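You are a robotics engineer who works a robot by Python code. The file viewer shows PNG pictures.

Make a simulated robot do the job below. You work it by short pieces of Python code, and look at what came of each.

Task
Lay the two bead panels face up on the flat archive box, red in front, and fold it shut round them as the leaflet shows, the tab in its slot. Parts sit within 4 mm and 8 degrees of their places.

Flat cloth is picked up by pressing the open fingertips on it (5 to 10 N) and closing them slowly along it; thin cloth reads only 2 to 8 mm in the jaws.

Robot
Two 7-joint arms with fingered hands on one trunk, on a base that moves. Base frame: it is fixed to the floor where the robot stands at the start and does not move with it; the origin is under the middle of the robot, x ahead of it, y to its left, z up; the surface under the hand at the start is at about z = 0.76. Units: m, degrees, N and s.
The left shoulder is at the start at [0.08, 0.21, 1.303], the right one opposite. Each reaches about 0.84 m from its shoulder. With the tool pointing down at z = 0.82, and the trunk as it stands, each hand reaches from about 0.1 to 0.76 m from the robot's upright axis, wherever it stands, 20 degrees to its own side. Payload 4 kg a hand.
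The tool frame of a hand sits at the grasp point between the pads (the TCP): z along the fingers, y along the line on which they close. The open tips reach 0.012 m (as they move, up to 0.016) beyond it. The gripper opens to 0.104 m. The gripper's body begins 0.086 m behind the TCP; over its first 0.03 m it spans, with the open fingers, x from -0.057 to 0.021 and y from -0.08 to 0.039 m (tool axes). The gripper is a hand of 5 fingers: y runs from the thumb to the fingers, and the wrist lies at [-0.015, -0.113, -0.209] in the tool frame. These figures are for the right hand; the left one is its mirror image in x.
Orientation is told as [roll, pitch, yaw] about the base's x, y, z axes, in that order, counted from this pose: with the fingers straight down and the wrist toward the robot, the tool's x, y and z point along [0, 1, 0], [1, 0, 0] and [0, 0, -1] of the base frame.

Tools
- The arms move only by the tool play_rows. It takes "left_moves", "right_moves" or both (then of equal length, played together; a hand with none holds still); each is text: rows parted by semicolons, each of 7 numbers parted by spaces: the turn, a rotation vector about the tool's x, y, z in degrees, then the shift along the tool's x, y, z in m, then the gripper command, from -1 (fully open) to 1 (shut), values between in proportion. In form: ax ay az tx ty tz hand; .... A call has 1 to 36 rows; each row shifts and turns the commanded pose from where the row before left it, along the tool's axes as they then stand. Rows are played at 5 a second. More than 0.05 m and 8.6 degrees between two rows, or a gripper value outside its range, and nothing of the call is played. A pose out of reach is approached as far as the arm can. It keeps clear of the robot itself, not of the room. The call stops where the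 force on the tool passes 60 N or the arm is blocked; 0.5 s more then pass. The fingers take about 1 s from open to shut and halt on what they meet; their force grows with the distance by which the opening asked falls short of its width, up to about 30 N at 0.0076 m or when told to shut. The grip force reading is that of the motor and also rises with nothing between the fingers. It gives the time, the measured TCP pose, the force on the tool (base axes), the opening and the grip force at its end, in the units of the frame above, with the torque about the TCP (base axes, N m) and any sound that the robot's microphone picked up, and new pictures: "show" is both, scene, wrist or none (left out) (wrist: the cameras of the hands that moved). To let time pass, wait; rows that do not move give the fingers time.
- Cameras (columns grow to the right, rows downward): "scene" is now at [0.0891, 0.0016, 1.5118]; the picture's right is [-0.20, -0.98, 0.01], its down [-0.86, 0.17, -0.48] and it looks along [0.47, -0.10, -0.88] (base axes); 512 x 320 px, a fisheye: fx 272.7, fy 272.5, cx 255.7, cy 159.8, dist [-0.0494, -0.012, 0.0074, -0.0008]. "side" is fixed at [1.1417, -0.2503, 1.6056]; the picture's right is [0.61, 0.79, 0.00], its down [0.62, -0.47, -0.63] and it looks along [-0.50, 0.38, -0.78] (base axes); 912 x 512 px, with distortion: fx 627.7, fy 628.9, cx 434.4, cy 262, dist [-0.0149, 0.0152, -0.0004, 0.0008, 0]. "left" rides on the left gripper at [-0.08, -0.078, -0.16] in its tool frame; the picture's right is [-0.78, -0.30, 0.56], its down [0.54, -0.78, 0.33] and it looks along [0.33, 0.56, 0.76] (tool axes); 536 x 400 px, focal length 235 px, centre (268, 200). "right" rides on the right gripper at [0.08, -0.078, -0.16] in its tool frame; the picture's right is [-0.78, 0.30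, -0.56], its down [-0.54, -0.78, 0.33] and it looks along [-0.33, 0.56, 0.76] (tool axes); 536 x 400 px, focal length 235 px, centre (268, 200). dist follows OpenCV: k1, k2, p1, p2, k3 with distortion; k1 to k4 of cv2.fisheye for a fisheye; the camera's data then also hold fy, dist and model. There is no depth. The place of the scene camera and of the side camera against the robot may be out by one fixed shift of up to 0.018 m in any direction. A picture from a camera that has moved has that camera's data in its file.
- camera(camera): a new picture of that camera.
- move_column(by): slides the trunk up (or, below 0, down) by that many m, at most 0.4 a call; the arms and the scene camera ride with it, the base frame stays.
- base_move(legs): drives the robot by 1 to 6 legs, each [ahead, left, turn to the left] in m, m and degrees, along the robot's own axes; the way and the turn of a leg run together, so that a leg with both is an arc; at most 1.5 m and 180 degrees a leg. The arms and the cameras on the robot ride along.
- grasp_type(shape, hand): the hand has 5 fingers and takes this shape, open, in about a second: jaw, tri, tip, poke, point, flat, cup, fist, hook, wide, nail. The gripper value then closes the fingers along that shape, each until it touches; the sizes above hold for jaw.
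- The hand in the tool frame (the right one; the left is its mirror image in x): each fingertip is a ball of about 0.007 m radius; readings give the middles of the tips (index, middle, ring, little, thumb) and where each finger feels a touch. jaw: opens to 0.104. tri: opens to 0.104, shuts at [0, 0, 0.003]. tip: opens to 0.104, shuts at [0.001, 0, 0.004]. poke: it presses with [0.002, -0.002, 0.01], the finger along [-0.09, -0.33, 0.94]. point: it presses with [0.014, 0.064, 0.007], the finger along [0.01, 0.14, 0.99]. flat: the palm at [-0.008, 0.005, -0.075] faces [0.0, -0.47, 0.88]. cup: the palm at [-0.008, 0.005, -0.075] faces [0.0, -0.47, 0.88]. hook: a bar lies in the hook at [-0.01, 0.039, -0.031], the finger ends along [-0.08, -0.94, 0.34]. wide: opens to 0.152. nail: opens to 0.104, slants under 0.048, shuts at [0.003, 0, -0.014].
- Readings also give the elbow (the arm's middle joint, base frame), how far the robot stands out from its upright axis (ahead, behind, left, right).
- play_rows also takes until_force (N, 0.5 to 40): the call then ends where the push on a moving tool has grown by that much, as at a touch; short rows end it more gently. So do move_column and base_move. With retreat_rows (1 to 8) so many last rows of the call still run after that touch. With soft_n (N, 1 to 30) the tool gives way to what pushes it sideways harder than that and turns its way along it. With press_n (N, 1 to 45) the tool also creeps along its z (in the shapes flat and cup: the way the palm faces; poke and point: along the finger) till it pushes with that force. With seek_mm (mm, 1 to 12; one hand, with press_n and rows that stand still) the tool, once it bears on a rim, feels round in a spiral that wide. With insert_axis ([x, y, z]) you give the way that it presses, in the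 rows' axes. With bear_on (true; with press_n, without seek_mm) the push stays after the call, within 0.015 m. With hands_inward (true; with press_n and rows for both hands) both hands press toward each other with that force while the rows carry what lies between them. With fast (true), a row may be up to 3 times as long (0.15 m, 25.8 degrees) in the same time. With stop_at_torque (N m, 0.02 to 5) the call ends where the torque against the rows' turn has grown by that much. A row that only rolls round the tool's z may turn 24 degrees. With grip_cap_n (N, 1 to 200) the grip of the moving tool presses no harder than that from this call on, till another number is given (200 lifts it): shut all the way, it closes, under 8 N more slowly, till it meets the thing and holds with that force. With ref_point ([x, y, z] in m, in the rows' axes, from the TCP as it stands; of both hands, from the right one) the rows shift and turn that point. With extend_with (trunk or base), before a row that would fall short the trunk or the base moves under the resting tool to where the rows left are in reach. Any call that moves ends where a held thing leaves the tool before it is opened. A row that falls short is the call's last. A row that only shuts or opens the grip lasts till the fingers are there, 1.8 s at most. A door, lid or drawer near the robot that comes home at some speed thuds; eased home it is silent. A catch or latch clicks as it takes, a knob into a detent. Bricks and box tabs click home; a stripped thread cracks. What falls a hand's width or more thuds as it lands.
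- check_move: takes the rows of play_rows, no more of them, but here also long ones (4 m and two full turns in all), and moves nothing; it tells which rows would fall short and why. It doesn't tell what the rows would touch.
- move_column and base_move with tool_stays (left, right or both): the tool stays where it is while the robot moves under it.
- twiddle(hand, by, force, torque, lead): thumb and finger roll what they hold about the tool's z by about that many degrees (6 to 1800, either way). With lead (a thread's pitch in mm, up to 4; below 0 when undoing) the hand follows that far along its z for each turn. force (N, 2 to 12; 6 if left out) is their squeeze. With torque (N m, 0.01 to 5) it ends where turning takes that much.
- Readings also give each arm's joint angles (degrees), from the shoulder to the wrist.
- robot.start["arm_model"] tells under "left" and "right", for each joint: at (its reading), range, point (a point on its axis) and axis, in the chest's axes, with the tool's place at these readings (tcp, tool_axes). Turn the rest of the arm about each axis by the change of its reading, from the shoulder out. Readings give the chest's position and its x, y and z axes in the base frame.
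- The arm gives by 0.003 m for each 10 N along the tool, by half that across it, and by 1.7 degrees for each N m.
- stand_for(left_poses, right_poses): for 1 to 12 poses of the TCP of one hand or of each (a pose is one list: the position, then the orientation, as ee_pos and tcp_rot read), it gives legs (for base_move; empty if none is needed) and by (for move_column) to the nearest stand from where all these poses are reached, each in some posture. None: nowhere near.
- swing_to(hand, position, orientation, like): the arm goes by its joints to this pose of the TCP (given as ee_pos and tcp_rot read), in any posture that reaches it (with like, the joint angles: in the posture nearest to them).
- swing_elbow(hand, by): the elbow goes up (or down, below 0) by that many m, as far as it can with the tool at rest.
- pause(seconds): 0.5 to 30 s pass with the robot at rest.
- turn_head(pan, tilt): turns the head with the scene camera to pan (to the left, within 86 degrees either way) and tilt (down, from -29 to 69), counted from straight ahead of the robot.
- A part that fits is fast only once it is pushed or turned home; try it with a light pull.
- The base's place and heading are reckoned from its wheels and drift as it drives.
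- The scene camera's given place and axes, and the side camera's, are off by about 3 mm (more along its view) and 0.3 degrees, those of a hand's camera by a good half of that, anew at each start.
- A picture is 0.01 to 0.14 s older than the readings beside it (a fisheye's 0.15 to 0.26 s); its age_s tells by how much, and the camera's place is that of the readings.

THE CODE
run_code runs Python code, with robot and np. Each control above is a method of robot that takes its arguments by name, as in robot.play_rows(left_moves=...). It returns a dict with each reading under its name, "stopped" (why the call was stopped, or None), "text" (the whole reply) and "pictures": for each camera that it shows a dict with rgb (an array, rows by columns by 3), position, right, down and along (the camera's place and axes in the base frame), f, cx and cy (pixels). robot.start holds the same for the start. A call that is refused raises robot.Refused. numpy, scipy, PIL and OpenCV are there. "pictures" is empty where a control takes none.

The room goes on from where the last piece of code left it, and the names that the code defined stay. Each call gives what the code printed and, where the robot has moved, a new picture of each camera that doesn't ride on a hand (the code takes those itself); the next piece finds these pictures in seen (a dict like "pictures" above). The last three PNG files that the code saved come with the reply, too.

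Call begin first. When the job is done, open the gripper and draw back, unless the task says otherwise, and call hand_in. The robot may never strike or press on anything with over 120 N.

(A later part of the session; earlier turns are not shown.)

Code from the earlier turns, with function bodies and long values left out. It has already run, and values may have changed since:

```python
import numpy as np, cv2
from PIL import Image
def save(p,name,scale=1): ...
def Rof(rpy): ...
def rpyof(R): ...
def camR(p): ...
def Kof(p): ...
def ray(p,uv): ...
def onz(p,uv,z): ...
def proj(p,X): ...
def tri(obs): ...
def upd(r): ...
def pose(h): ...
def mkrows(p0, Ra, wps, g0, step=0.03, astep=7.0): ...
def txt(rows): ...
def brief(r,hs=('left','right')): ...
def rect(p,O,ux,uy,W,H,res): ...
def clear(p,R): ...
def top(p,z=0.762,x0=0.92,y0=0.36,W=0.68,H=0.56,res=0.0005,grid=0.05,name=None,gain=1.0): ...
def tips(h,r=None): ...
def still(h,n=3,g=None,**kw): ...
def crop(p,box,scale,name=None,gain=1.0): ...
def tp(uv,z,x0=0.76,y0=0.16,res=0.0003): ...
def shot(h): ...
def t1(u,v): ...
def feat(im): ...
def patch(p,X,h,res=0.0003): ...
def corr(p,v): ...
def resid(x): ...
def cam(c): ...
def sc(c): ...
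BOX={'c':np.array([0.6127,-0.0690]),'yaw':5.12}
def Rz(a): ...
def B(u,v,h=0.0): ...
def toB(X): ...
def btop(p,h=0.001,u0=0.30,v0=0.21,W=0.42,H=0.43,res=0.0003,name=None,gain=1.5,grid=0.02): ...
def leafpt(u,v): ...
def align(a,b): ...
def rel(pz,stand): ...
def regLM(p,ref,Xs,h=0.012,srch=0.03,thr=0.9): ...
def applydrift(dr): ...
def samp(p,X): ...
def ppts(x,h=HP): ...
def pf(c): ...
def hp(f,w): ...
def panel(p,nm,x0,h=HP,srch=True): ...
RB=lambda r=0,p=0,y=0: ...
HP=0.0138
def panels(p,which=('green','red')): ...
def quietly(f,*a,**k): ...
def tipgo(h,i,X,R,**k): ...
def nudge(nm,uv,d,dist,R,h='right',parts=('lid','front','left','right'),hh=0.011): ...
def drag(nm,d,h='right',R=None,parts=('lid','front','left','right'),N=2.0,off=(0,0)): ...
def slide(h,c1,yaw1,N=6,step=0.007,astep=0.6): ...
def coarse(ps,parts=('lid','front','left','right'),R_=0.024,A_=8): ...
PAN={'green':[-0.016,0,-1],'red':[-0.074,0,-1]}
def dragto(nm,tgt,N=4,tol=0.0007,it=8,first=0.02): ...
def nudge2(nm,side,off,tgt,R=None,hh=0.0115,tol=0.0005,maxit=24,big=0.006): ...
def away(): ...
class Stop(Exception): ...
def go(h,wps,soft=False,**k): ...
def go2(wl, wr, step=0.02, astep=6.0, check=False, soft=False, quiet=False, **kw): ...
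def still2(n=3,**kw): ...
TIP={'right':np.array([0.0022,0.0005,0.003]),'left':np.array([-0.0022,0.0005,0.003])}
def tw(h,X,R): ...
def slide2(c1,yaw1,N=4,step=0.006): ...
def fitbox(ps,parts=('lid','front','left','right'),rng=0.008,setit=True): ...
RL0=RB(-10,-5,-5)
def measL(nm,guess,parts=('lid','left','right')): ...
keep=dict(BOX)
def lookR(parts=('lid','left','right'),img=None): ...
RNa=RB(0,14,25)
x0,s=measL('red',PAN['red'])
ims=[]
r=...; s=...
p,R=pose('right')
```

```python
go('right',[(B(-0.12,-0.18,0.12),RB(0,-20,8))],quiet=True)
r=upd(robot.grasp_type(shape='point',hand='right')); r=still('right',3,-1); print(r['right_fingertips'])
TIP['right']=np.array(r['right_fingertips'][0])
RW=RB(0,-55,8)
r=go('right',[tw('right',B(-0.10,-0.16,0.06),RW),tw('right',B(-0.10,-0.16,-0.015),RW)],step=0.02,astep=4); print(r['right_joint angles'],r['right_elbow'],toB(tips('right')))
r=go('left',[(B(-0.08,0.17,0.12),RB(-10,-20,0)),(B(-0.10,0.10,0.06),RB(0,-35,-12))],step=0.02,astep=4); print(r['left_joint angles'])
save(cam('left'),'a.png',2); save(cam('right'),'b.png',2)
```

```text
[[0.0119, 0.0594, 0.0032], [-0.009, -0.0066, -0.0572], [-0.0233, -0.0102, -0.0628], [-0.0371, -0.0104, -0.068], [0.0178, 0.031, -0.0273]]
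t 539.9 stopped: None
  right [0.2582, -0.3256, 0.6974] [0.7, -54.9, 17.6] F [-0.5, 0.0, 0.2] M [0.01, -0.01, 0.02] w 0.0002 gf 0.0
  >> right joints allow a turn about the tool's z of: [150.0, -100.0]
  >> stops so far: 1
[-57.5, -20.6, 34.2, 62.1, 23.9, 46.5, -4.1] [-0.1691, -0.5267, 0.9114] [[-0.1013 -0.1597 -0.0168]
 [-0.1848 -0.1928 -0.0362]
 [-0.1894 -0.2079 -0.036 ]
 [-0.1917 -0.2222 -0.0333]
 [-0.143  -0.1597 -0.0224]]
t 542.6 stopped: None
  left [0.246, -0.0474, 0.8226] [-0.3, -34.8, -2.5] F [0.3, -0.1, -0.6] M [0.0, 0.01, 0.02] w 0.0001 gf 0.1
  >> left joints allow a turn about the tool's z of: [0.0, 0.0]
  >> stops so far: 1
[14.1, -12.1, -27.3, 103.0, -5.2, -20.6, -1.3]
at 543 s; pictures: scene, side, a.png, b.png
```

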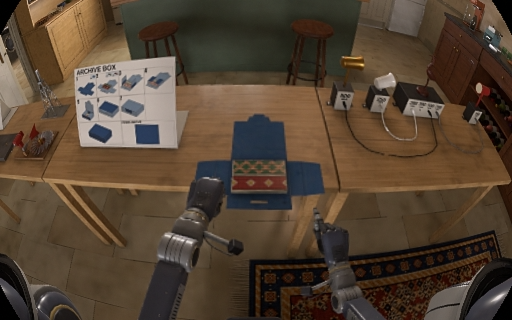

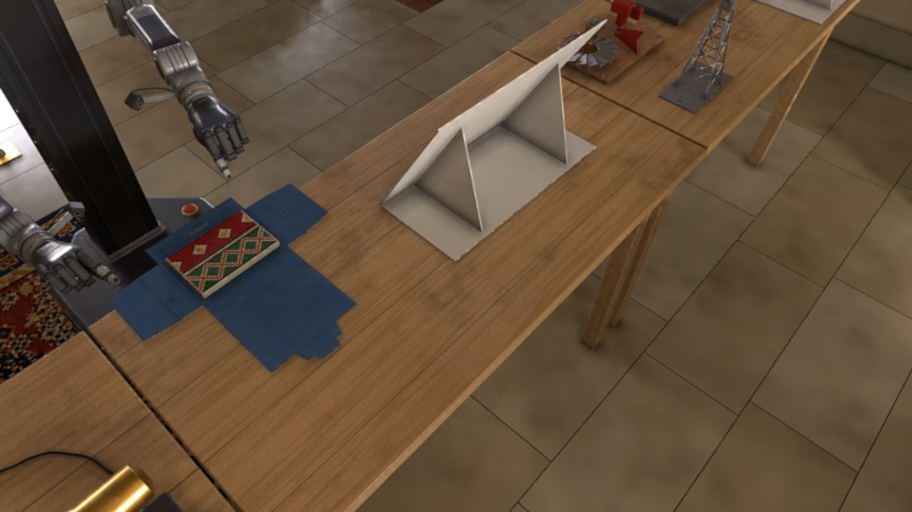

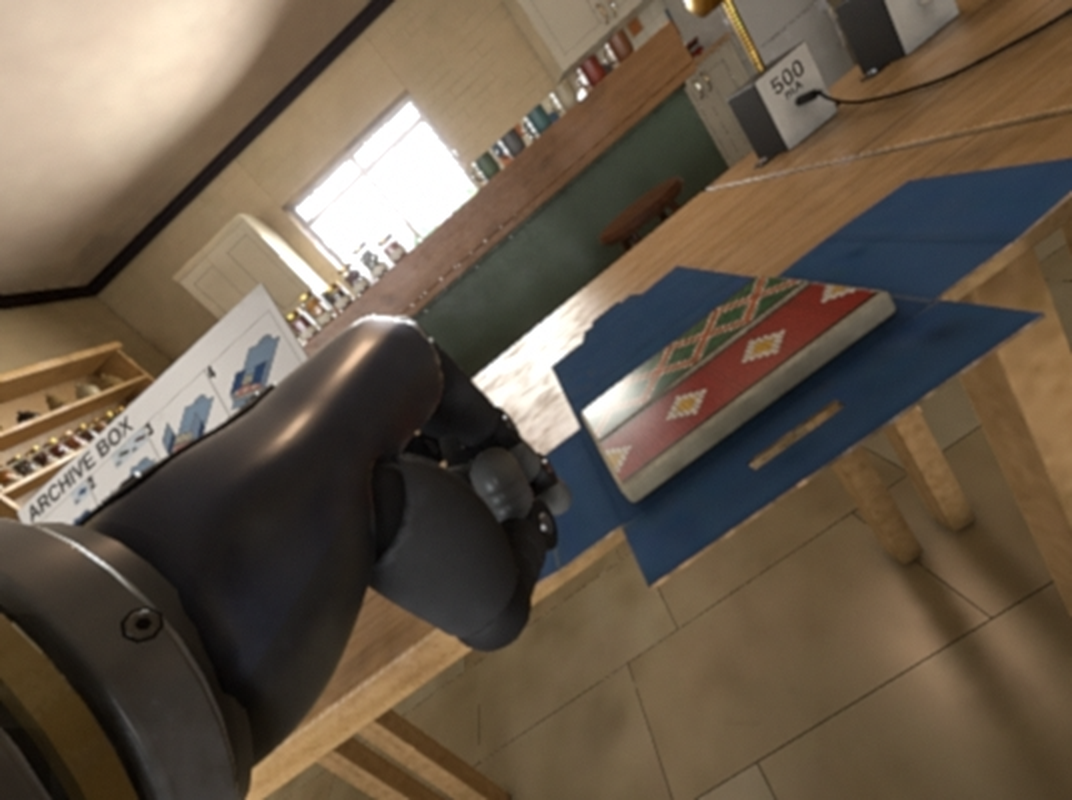

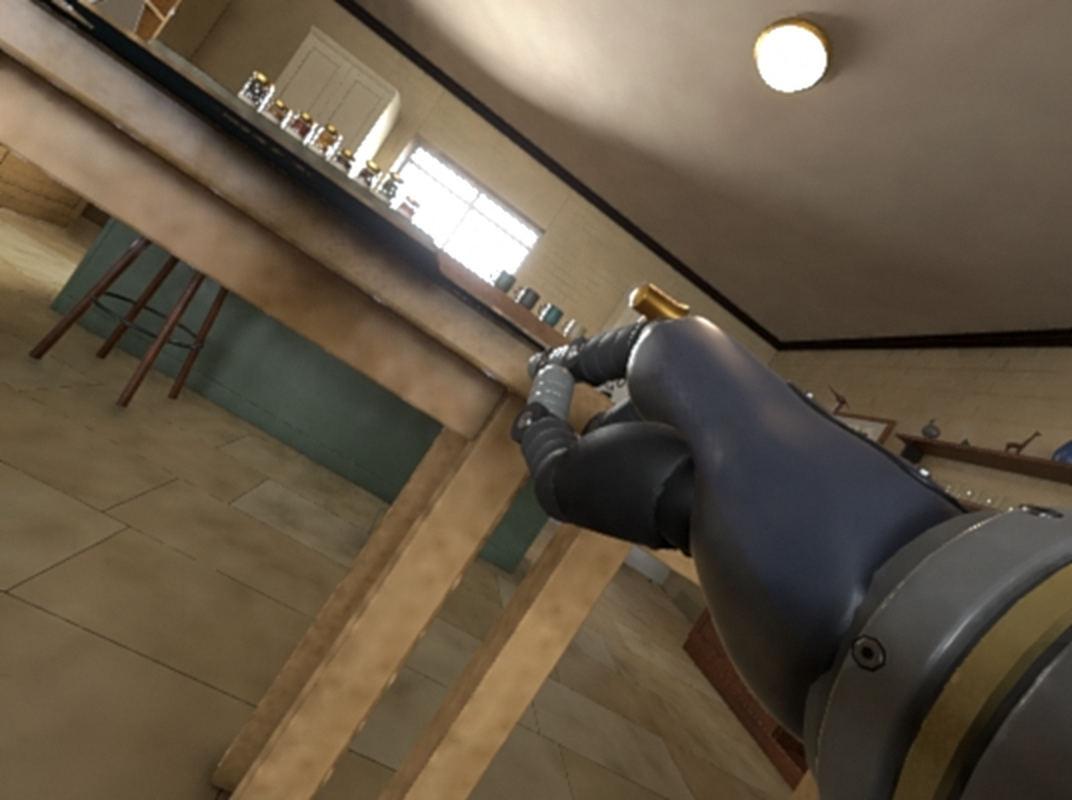

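```python
def gridtxt(im,a0,b0,res,W,H,grid):
    im=np.ascontiguousarray(im)
    As=np.arange(np.ceil((a0-W)/grid),np.floor(a0/grid)+1)*grid; Bs=np.arange(np.ceil((b0-H)/grid),np.floor(b0/grid)+1)*grid
    for b in Bs:
        r_=int(round((b0-b)/res)); cv2.putText(im,'%d'%round(b*1000),(2,r_+4),0,0.38,(255,255,0),1)
        for a in As: cv2.drawMarker(im,(int(round((a0-a)/res)),r_),(255,255,0),cv2.MARKER_CROSS,3,1)
    for i,a in enumerate(As):
        if grid/res>32 or i%2==0: cv2.putText(im,'%d'%round(a*1000),(int(round((a0-a)/res))-10,10),0,0.38,(255,255,0),1)
    return im
def fview(p,u=-0.0645,v0=0.2,W=0.4,h0=0.13,H=0.15,res=0.0003,gain=1.6,grid=0.01):
    Rb=Rz(BOX['yaw']); im=rect(p,B(u,v0,h0),-Rb[:,1],[0,0,-1],W,H,res)
    return gridtxt(np.clip(im.astype(float)*gain,0,255).astype(np.uint8),v0,h0,res,W,H,grid)
def sview(p,v=0.0885,u0=0.12,W=0.26,h0=0.13,H=0.15,res=0.0003,gain=1.6,grid=0.01):
    Rb=Rz(BOX['yaw']); im=rect(p,B(u0,v,h0),-Rb[:,0],[0,0,-1],W,H,res)
    return gridtxt(np.clip(im.astype(float)*gain,0,255).astype(np.uint8),u0,h0,res,W,H,grid)
def stack(ims,name='a.png'):
    w=max(i.shape[1] for i in ims); Image.fromarray(np.vstack([np.pad(i,((0,4),(0,w-i.shape[1]),(0,0))) for i in ims])).save(name)
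def arc(s,th,r,u,off=0.008):
    t=np.radians(th); return B(u,s*(0.0885+r*np.cos(t)+off*np.sin(t)),0.0005+r*np.sin(t)-off*np.cos(t))
r=go('left',[(B(-0.10,0.05,0.075),RB(0,-32,-32))],step=0.02,astep=4,quiet=True)
go('right',[tw('right',B(-0.065,-0.146,-0.015),RW),tw('right',B(-0.052,-0.146,-0.015),RW)],step=0.006,until_force=3)
ims=[fview(cam('left'))]
go('right',[tw('right',arc(-1,th,0.058,-0.052),RW) for th in (0,8,16,24)],step=0.003,until_force=4)
ims.append(fview(cam('left')))
go('right',[tw('right',arc(-1,th,r_,u_),RW) for th,r_,u_ in ((32,0.062,-0.047),(45,0.066,-0.044))],step=0.003,until_force=4)
r=still('right',6); brief(r,('right',))
ims.append(fview(cam('left'))); stack(ims)
```

```text
t 547.4 stopped: None
  right [0.3057, -0.302, 0.7017] [0.0, -54.9, 17.8] F [0.7, 0.6, 0.5] M [0.01, 0.02, 0.03] w 0.0002 gf 0.1
  >> right joints allow a turn about the tool's z of: [160.0, -90.0]
  >> stops so far: 1
t 550.1 stopped: None
  right [0.3053, -0.3029, 0.7303] [-0.5, -55.2, 18.4] F [0.6, 0.7, -0.3] M [0.0, 0.04, -0.01] w 0.0963 gf 0.1
  >> right_touch: [[0.0148, 0.0689, -0.0063], -, -, -, -]
  >> right joints allow a turn about the tool's z of: [160.0, -80.0]
  >> stops so far: 1
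t 552.5 stopped: None
  right [0.3096, -0.2979, 0.7561] [-0.5, -55.1, 18.6] F [0.7, -0.1, -0.7] M [-0.02, 0.05, -0.04] w 0.0002 gf 0.0
  >> right_touch: [[0.0196, 0.0687, -0.0031], -, -, -, -]
  >> right joints allow a turn about the tool's z of: [160.0, -80.0]
  >> stops so far: 1
t 554.1 stopped: None
  right [0.3096, -0.2981, 0.7562] [-0.5, -55.3, 18.5] F [-0.8, -0.9, -1.0] M [-0.01, 0.03, -0.04] w 0.0002 gf 0.0
  >> left_mean force: [-0.14, 0.01, 0.0]
  >> right_mean force: [0.05, -0.12, -0.81]
  >> right_touch: [[0.0187, 0.069, -0.0028], -, -, -, -]
  >> right joints allow a turn about the tool's z of: [160.0, -80.0]
  >> stops so far: 1
at 554 s; pictures: scene, side, a.png
```

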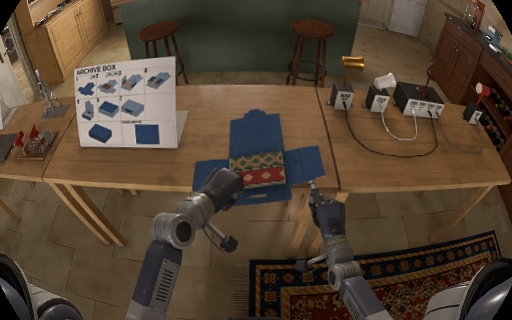

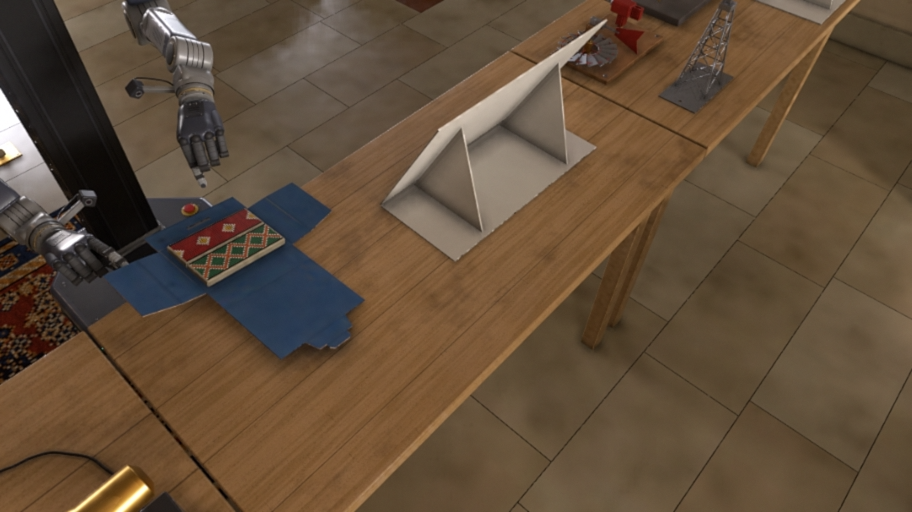

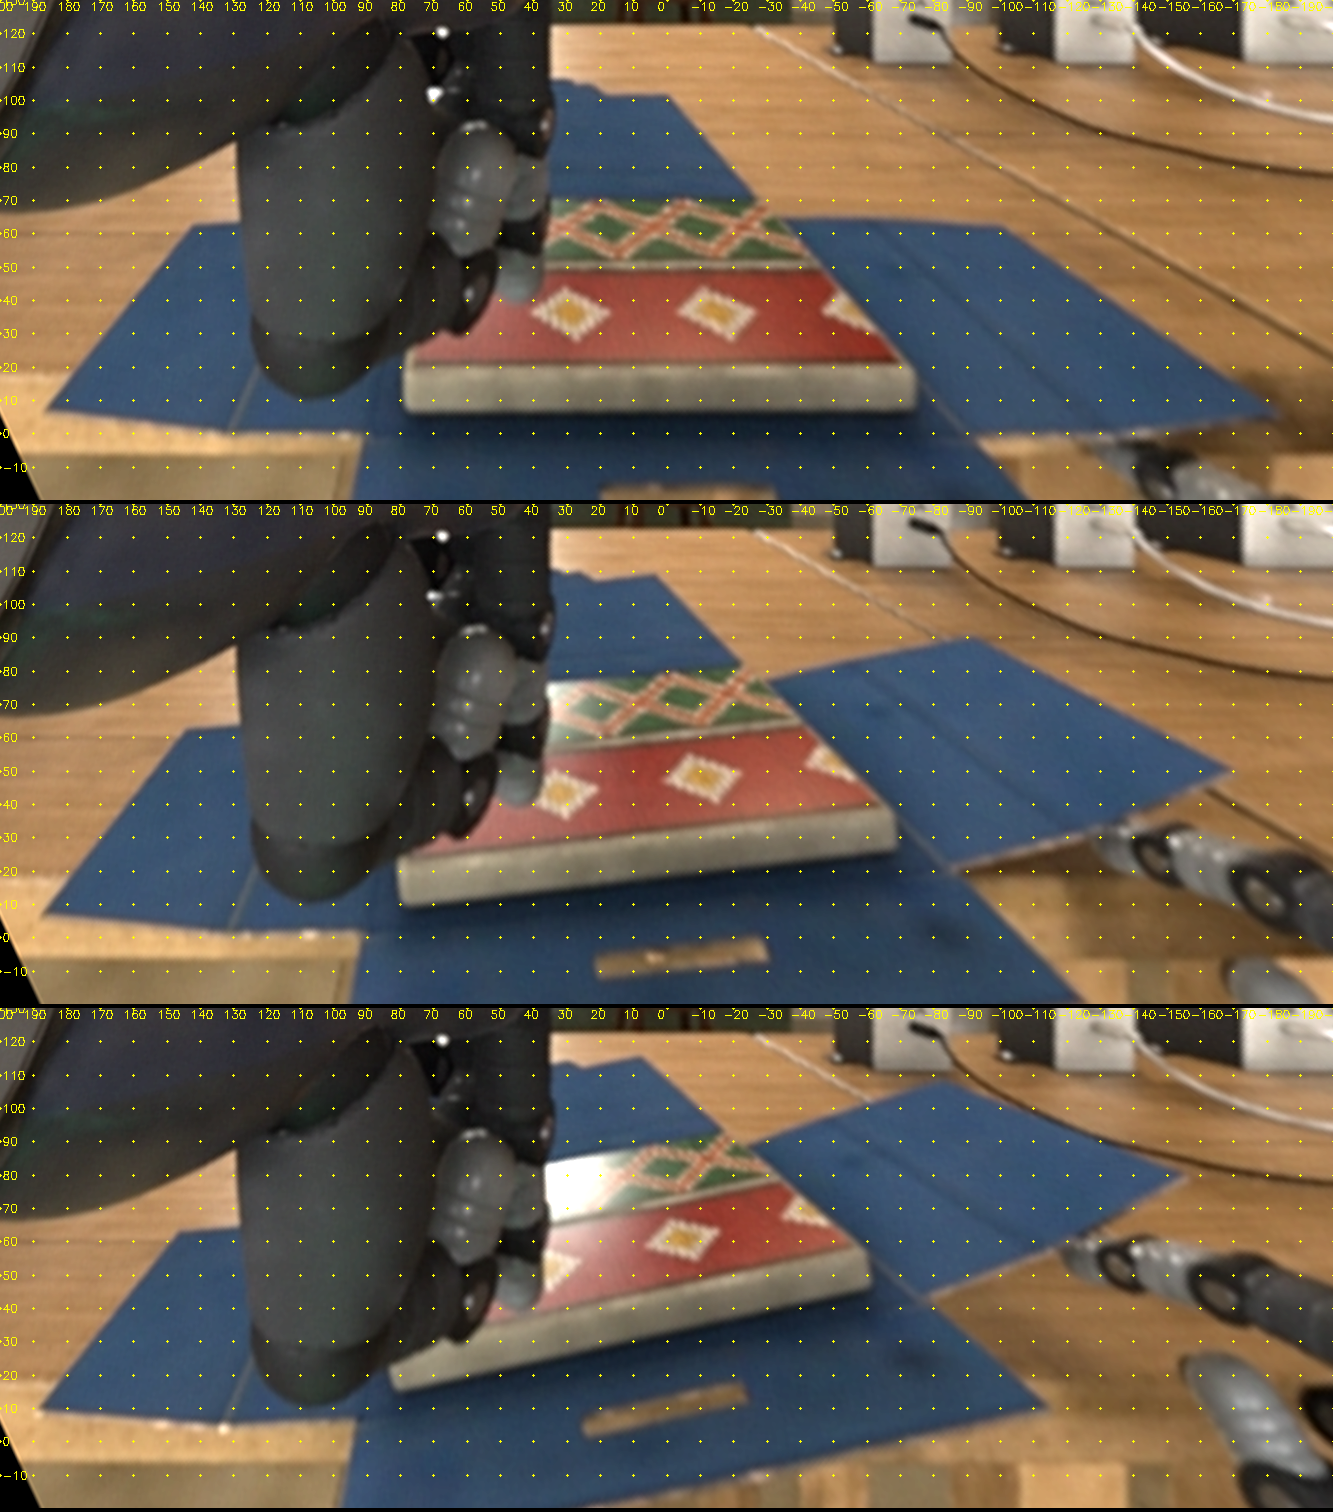

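```python
go('right',[tw('right',arc(-1,th,r_,u_),RW) for th,r_,u_ in ((32,0.062,-0.045),(24,0.058,-0.048),(14,0.058,-0.051),(6,0.058,-0.052),(-6,0.058,-0.053))],step=0.002,until_force=4)
ims=[fview(cam('left'))]
go('right',[tw('right',B(-0.10,-0.16,-0.018),RW)],step=0.01,quiet=True)
go('left',[(B(-0.06,0.14,0.12),RB(0,-20,-10)),(B(0.03,0.115,0.13),RB(-10,0,-5))],step=0.02,astep=4,quiet=True); still('left',2)
pl=cam('left'); coarse(pl,('lid','left','right'),R_=0.016,A_=6); fitbox(pl,('lid','left')); panels(pl); print(BOX)
ims.append(btop(pl,h=0.001,u0=0.13,v0=0.22,W=0.44,H=0.26,res=0.0003,grid=0.01)); stack(ims)
```

```text
t 560.9 stopped: None
  right [0.3023, -0.3027, 0.6983] [0.4, -54.6, 17.3] F [-0.4, -0.9, 0.7] M [-0.06, -0.01, -0.01] w 0.0002 gf 0.1
  >> right joints allow a turn about the tool's z of: [160.0, -90.0]
  >> stops so far: 1
coarse (np.int64(37), np.float64(0.008), np.float64(0.008), np.float64(3.0))
box fit n 119 nu 31 du,dv mm [0.9 1.1] dyaw -0.3 res 0.17
green [29.4 -0.7  0.8] 0.96
red [-28.5  -0.9   1. ] 0.98
{'c': array([ 0.3703, -0.119 ]), 'yaw': np.float64(12.657914840685637)}
at 567 s; pictures: scene, side, a.png
```

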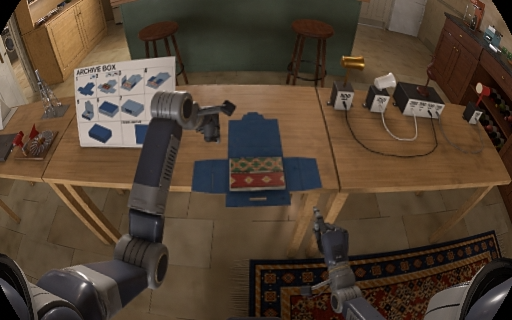

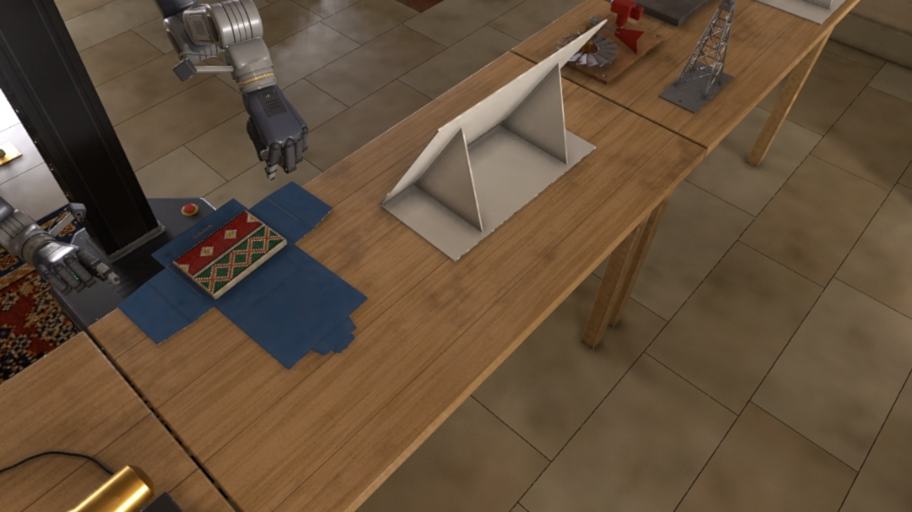

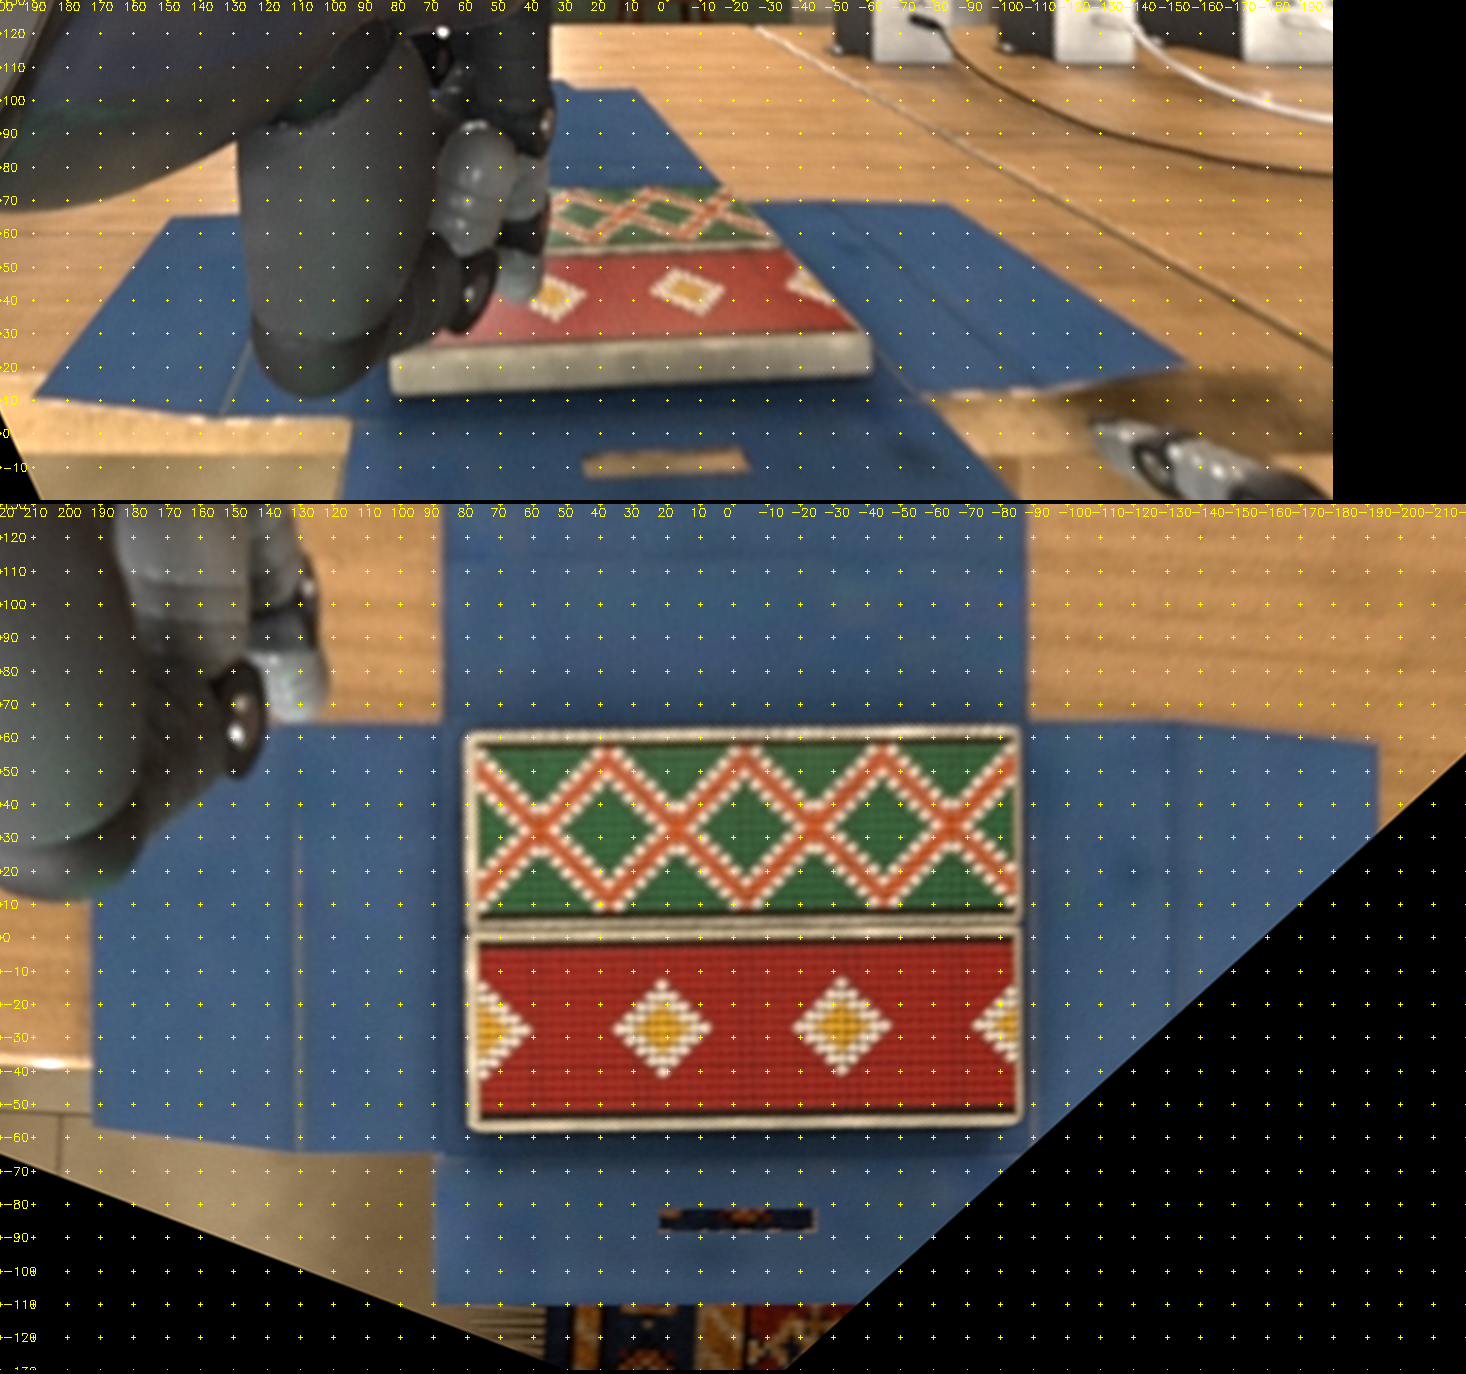

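```python
go('left',[(B(0.0,0.16,0.14),RB(-10,0,-5))],quiet=True)
go('right',[tw('right',B(-0.13,-0.17,0.08),RW),(B(-0.06,-0.17,0.10),RB(0,-10,0))],step=0.02,astep=4,quiet=True)
upd(robot.grasp_type(shape='hook',hand='right')); still('right',3,-1)
tipgo('right',1,B(0.078,-0.15,0.04),RB(0,0,-3),quiet=True)
tipgo('right',1,B(0.078,-0.15,0.011),RB(0,0,-3),step=0.006,quiet=True)
r=still('right',6,press_n=2); print(toB(tips('right'))[1],r['right_wrist_force'])
def edgeu(v):  # table edge in box frame
    a,b=EDGE; d=Rz(BOX['yaw']); o=B(0,v)
    return (np.cross(b-a,a-o)[2])/np.cross(b-a,d[:,0])[2]
a_=B(-0.039,0.2); EDGE=(a_,a_+Rz(10.0)@np.array([0,-1.,0]))
for i in range(6):
    r=upd(robot.play_rows(right_moves=txt([[0,0,0,0,-0.001,0,-1]]*(10 if i==0 else 4)),press_n=2))
    pl=cam('left'); quietly(fitbox,pl,('lid','left')); print(BOX,np.round([edgeu(0.146),edgeu(-0.146)],4),toB(tips('right'))[1])
    if edgeu(-0.146)>-0.041: break
p,R=pose('right'); go('right',[(p+[0.006,0.001,0.003],R),(p+[0.008,0,0.05],R)],step=0.004,quiet=True)
pl=cam('left'); fitbox(pl,('lid','left')); panels(pl); print(BOX,np.round([edgeu(0.146),edgeu(-0.146)],4))
```

```text
[ 0.0781 -0.1463  0.0075] [-0.7, -0.2, -0.4]
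{'c': array([ 0.3712, -0.1169]), 'yaw': np.float64(12.716418770592586)} [-0.0426 -0.0565] [ 0.0675 -0.1489  0.0076]
{'c': array([ 0.3696, -0.1166]), 'yaw': np.float64(11.742097865806638)} [-0.0435 -0.0524] [ 0.0665 -0.1479  0.0062]
{'c': array([ 0.3678, -0.1159]), 'yaw': np.float64(10.76200763971239)} [-0.0443 -0.0482] [ 0.0674 -0.1478  0.0051]
{'c': array([ 0.3664, -0.1155]), 'yaw': np.float64(10.046750163279043)} [-0.0448 -0.045 ] [ 0.068  -0.1486  0.0055]
{'c': array([ 0.3641, -0.1144]), 'yaw': np.float64(8.880863780321723)} [-0.0458 -0.0401] [ 0.0677 -0.1483  0.0056]
box fit n 125 nu 32 du,dv mm [-0.2  0.2] dyaw -0.08 res 0.14
green [29.3 -0.6  0.7] 0.95
red [-28.5  -0.7   0.9] 0.96
{'c': array([ 0.3639, -0.1143]), 'yaw': np.float64(8.804779171468729)} [-0.0458 -0.0397]
at 590 s; pictures: scene, side
```

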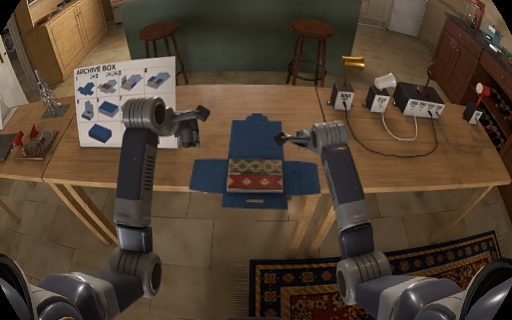

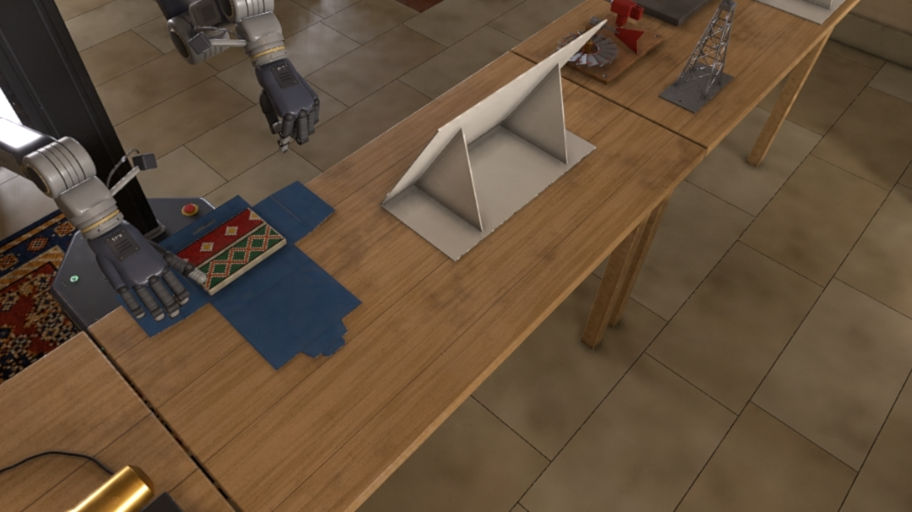

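```python
go('right',[(B(-0.06,-0.18,0.11),RB(0,-10,0)),(B(-0.13,-0.18,0.10),RB(0,-25,8))],quiet=True)
r=upd(robot.grasp_type(shape='point',hand='right')); r=still('right',3,-1); print(r['right_fingertips'])
TIP['right']=np.array([0.0125,0.0620,0.002])
RW=RB(0,-58,8)
r=go('right',[tw('right',B(-0.11,-0.16,0.05),RW),tw('right',B(-0.10,-0.15,-0.016),RW)],step=0.02,astep=4,quiet=True)
RH=RB(0,0,-30)
go('left',[tw('left',B(0.020,0.0,0.06),RH),tw('left',B(0.020,0.0,0.025),RH)],step=0.015,quiet=True)
r=still('left',12,press_n=9,bear_on=True); brief(r,('left',)); print(toB(tips('left')[0]),toB(tips('right')[0]))
go('right',[tw('right',B(-0.065,-0.146,-0.015),RW),tw('right',B(-0.051,-0.146,-0.015),RW)],step=0.006,until_force=3,quiet=True)
ims=[]
go('right',[tw('right',arc(-1,th,0.058,-0.051),RW) for th in (0,8,16,24)],step=0.003,until_force=6,quiet=True)
r=still('right',6); print([l for l in r['text'].split('\n') if 'mean force' in l],toB(tips('right')[0]))
ims.append(fview(cam('right'),v0=0.1,W=0.3))
go('right',[tw('right',arc(-1,th,r_,u_),RW) for th,r_,u_ in ((32,0.058,-0.045),(45,0.058,-0.040))],step=0.003,until_force=6,quiet=True)
r=still('right',6); print([l for l in r['text'].split('\n') if 'mean force' in l],toB(tips('right')[0]))
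ims.append(fview(cam('right'),v0=0.1,W=0.3)); stack(ims); save(cam('left'),'b.png',1.6)
```

```text
[[0.0139, 0.0629, -0.0005], [-0.0098, -0.0073, -0.0577], [-0.0248, -0.0102, -0.062], [-0.0376, -0.0101, -0.0678], [0.0179, 0.0306, -0.0272]]
t 604.3 stopped: None
  left [0.3817, -0.1068, 0.7851] [-0.4, -0.4, -21.1] F [-2.5, 0.4, 9.8] M [-0.05, 0.05, -0.01] w 0.0001 gf 0.0
  >> left_mean force: [-0.76, -1.66, 7.89]
  >> left_still pressing with: 9
  >> left_touch: [[-0.0051, 0.0018, 0.0102], -, -, -, -]
  >> right_mean force: [0.02, 0.08, 0.04]
  >> left joints allow a turn about the tool's z of: [60.0, -90.0]
  >> stops so far: 1
[0.0157 0.0032 0.0214] [-0.1024 -0.1497 -0.0137]
['left_mean force: [-0.52, -0.36, 10.47]', 'right_mean force: [-0.37, -0.49, -1.48]'] [-0.0528 -0.1427  0.0182]
['left_mean force: [1.29, -0.99, 8.48]', 'right_mean force: [0.35, -1.18, -0.33]'] [-0.0429 -0.1329  0.0379]
at 616 s; pictures: scene, side, a.png, b.png
```

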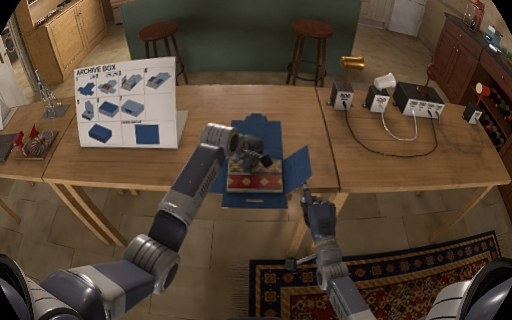

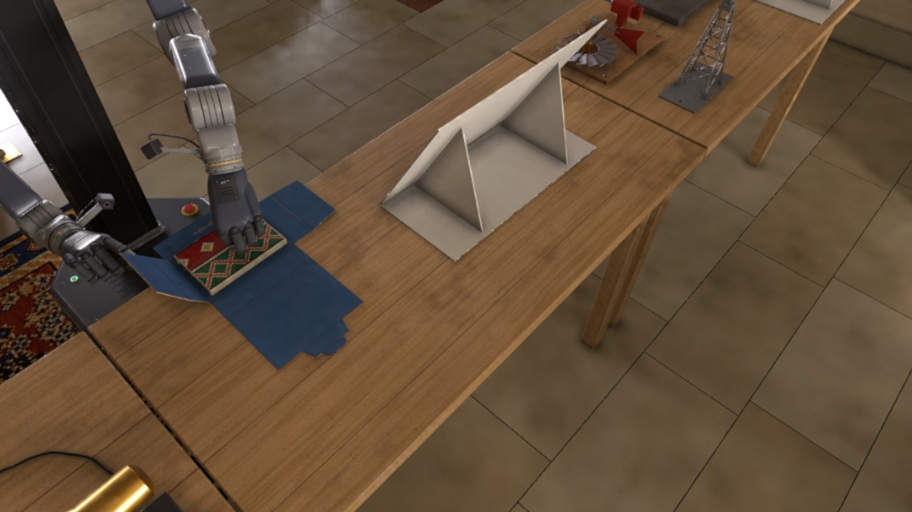

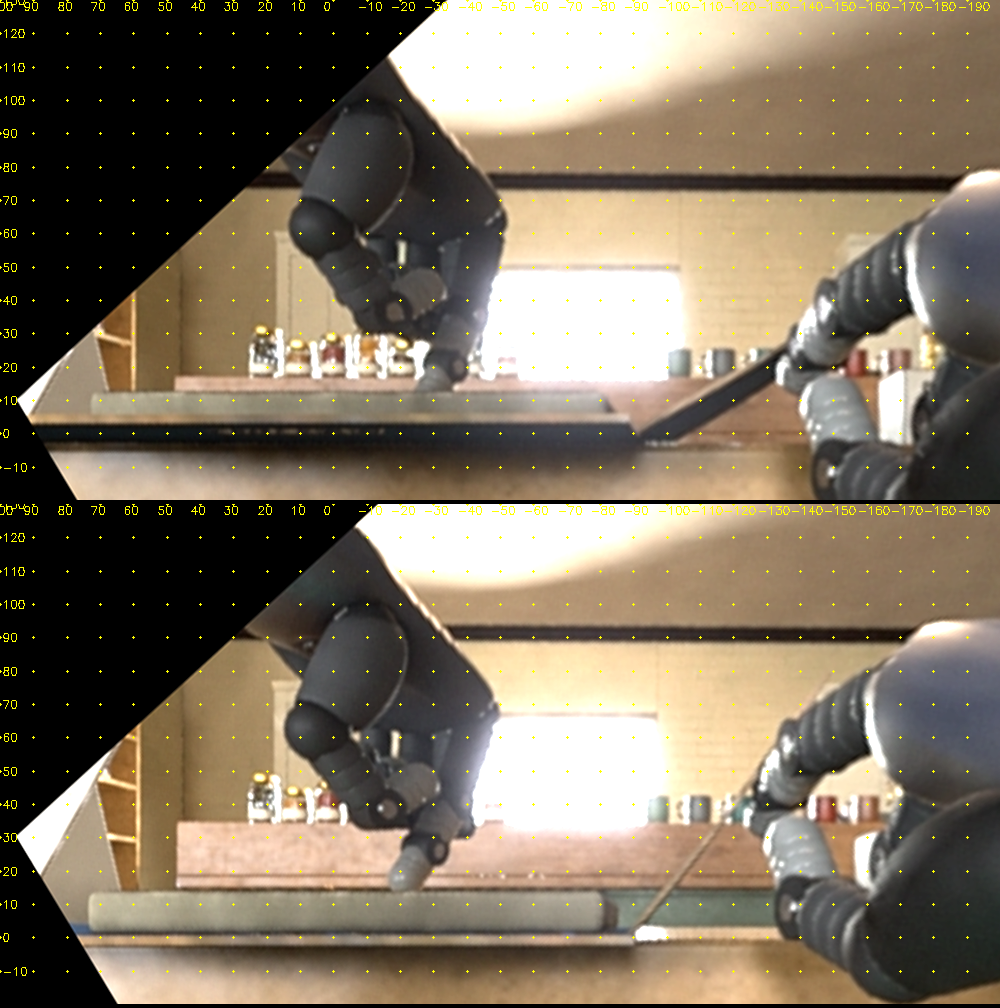

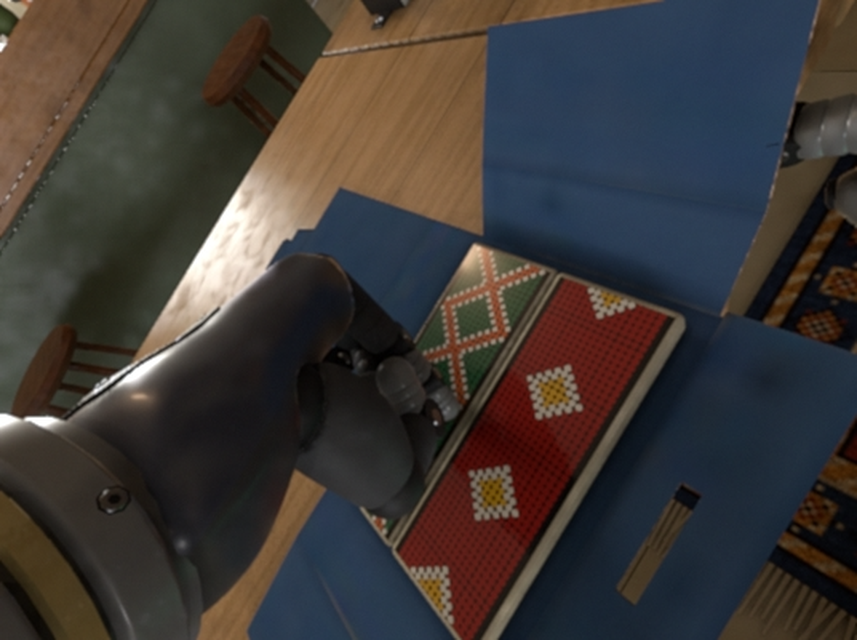

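```python
def mf(h,n=6):
    r=still(h,n); return [l for l in r['text'].split('\n') if h+'_mean force' in l]
go('right',[tw('right',arc(-1,th,r_,-0.038),RW) for th,r_ in ((55,0.060),(65,0.062),(75,0.063),(83,0.064),(90,0.064))],step=0.003,until_force=6,quiet=True)
print(mf('right'),toB(tips('right')[0]))
ims=[fview(cam('right'),v0=0.0,W=0.2)]
go('right',[tw('right',arc(-1,th,0.064,-0.038),RW) for th in (80,70,60,50,42)],step=0.003,quiet=True)
print(mf('right'),toB(tips('right')[0]))
ims.append(fview(cam('right'),v0=0.0,W=0.2))
upd(robot.pause(seconds=5))
ims.append(fview(cam('right'),v0=0.0,W=0.2))
Image.fromarray(np.hstack(ims)).save('a.png')
```

```text
['right_mean force: [0.19, -0.93, -0.28]'] [-0.038  -0.0955  0.0675]
['right_mean force: [0.02, 0.0, 0.21]'] [-0.0414 -0.1389  0.0388]
at 632 s; pictures: scene, side, a.png
```

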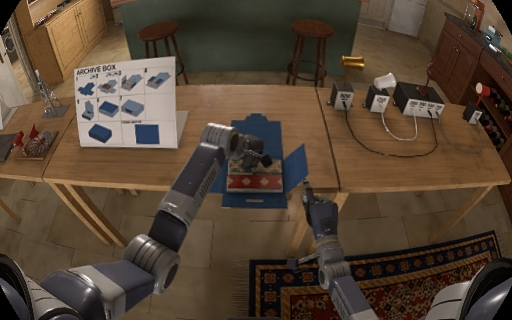

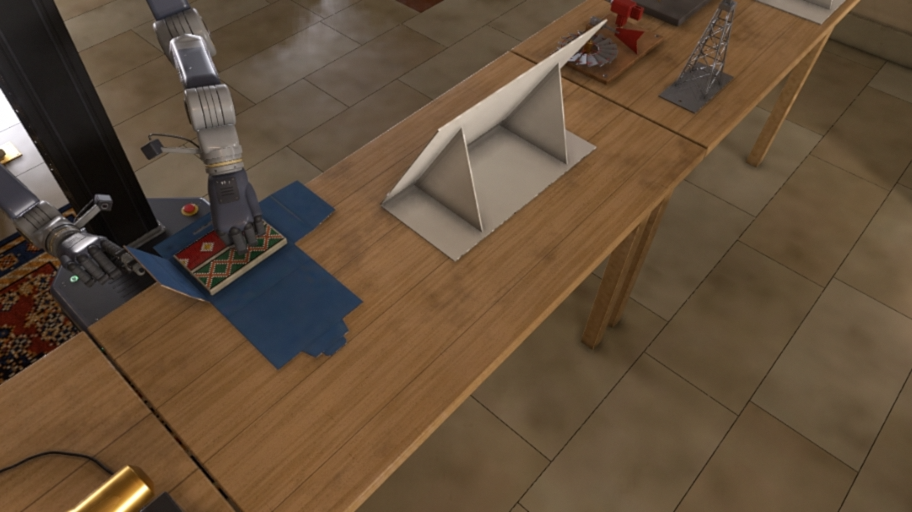

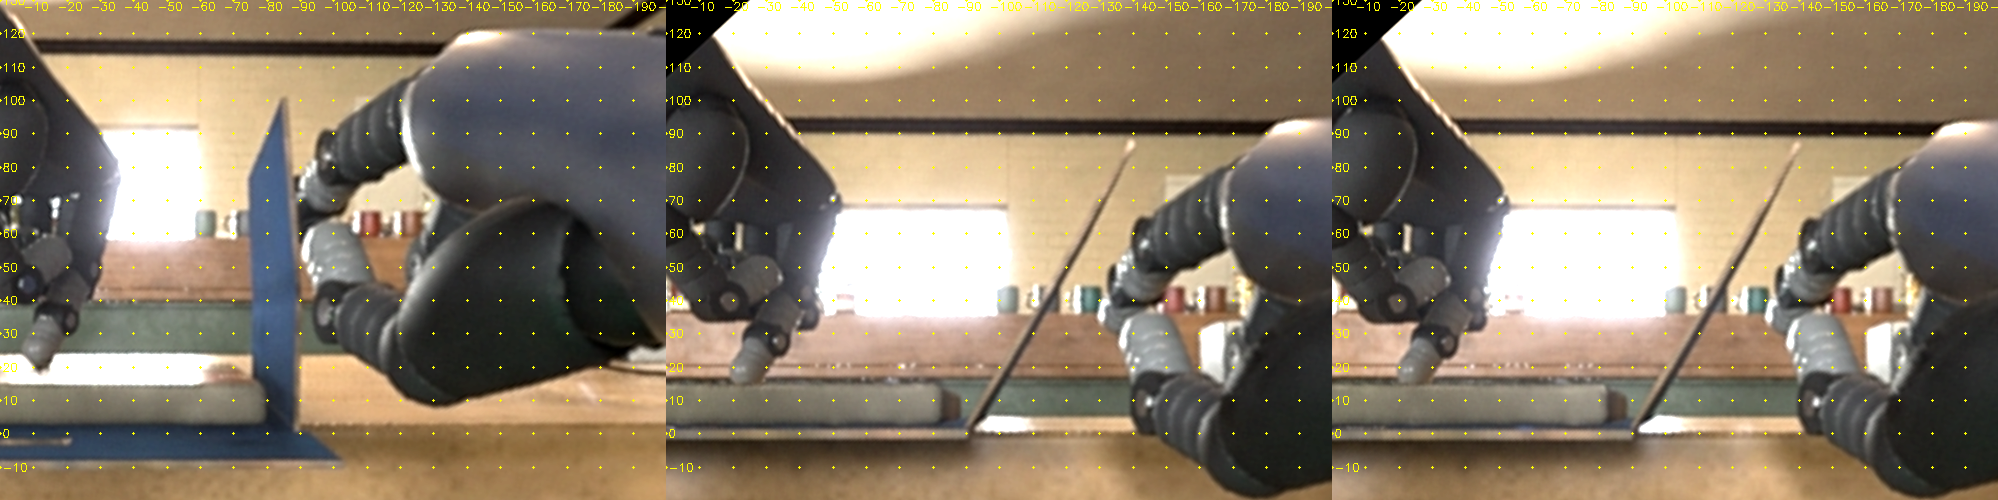

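```python
def release(h,dz=0.012):
    p,R=pose(h); return go(h,[(p+[0,0,dz],R)],step=0.003,quiet=True)
release('left')
go('left',[tw('left',B(0.020,0.032,0.036),RH),tw('left',B(0.020,0.032,0.025),RH)],step=0.008,quiet=True)
r=still('left',12,press_n=9,bear_on=True); print(toB(tips('left')[0]),r['left_wrist_force'])
go('right',[tw('right',arc(-1,th,0.062,-0.038),RW) for th in (52,62,72,82,92,102,110)],step=0.003,until_force=5,quiet=True)
print(mf('right'),toB(tips('right')[0]))
kwf=dict(v0=0.0,W=0.15,h0=0.11,H=0.125,res=0.00022)
ims=[fview(cam('right'),**kwf)]
go('right',[tw('right',arc(-1,116,0.062,-0.038),RW)],step=0.002,until_force=3,quiet=True)
print(mf('right'),toB(tips('right')[0]))
ims.append(fview(cam('right'),**kwf))
Image.fromarray(np.hstack(ims)).save('a.png')
```

```text
[0.0199 0.033  0.0217] [2.4, -0.6, 7.0]
['right_mean force: [0.35, -0.74, 0.13]'] [-0.0413 -0.0731  0.0636]
['right_mean force: [0.11, -0.64, 0.12]'] [-0.0392 -0.0668  0.0616]
at 648 s; pictures: scene, side, a.png
```

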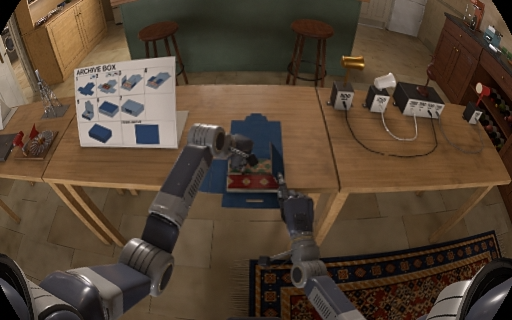

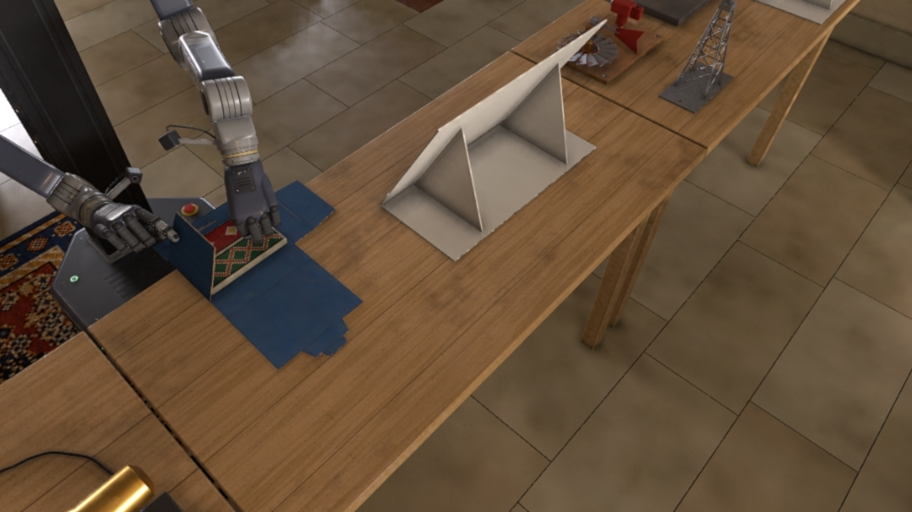

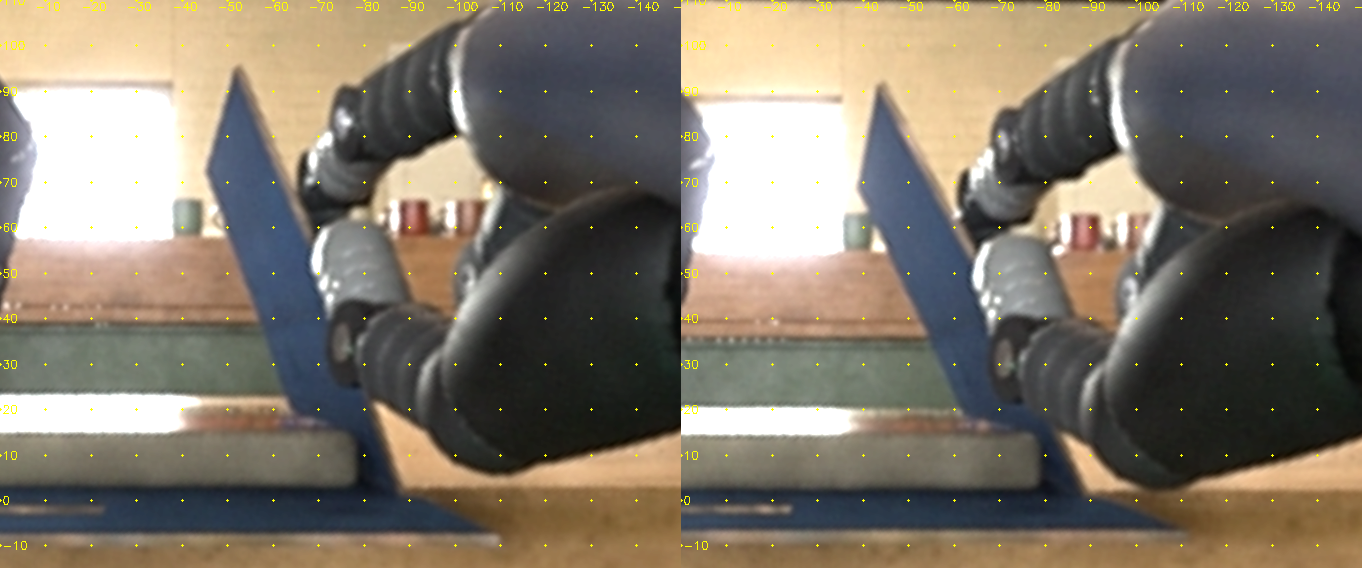

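```python
go('right',[tw('right',arc(-1,119.5,0.064,-0.038),RW)],step=0.002,until_force=3,quiet=True)
print(mf('right',8),toB(tips('right')[0]))
ims=[fview(cam('right'),**kwf)]
go('right',[tw('right',arc(-1,th,0.064,-0.038),RW) for th in (110,100,90,80,70)],step=0.003,quiet=True); still('right',4)
ims.append(fview(cam('right'),**kwf))
Image.fromarray(np.hstack(ims)).save('a.png')
```

```text
['right_mean force: [-0.15, -0.73, 0.33]'] [-0.0392 -0.0633  0.0635]
at 657 s; pictures: scene, side, a.png
```

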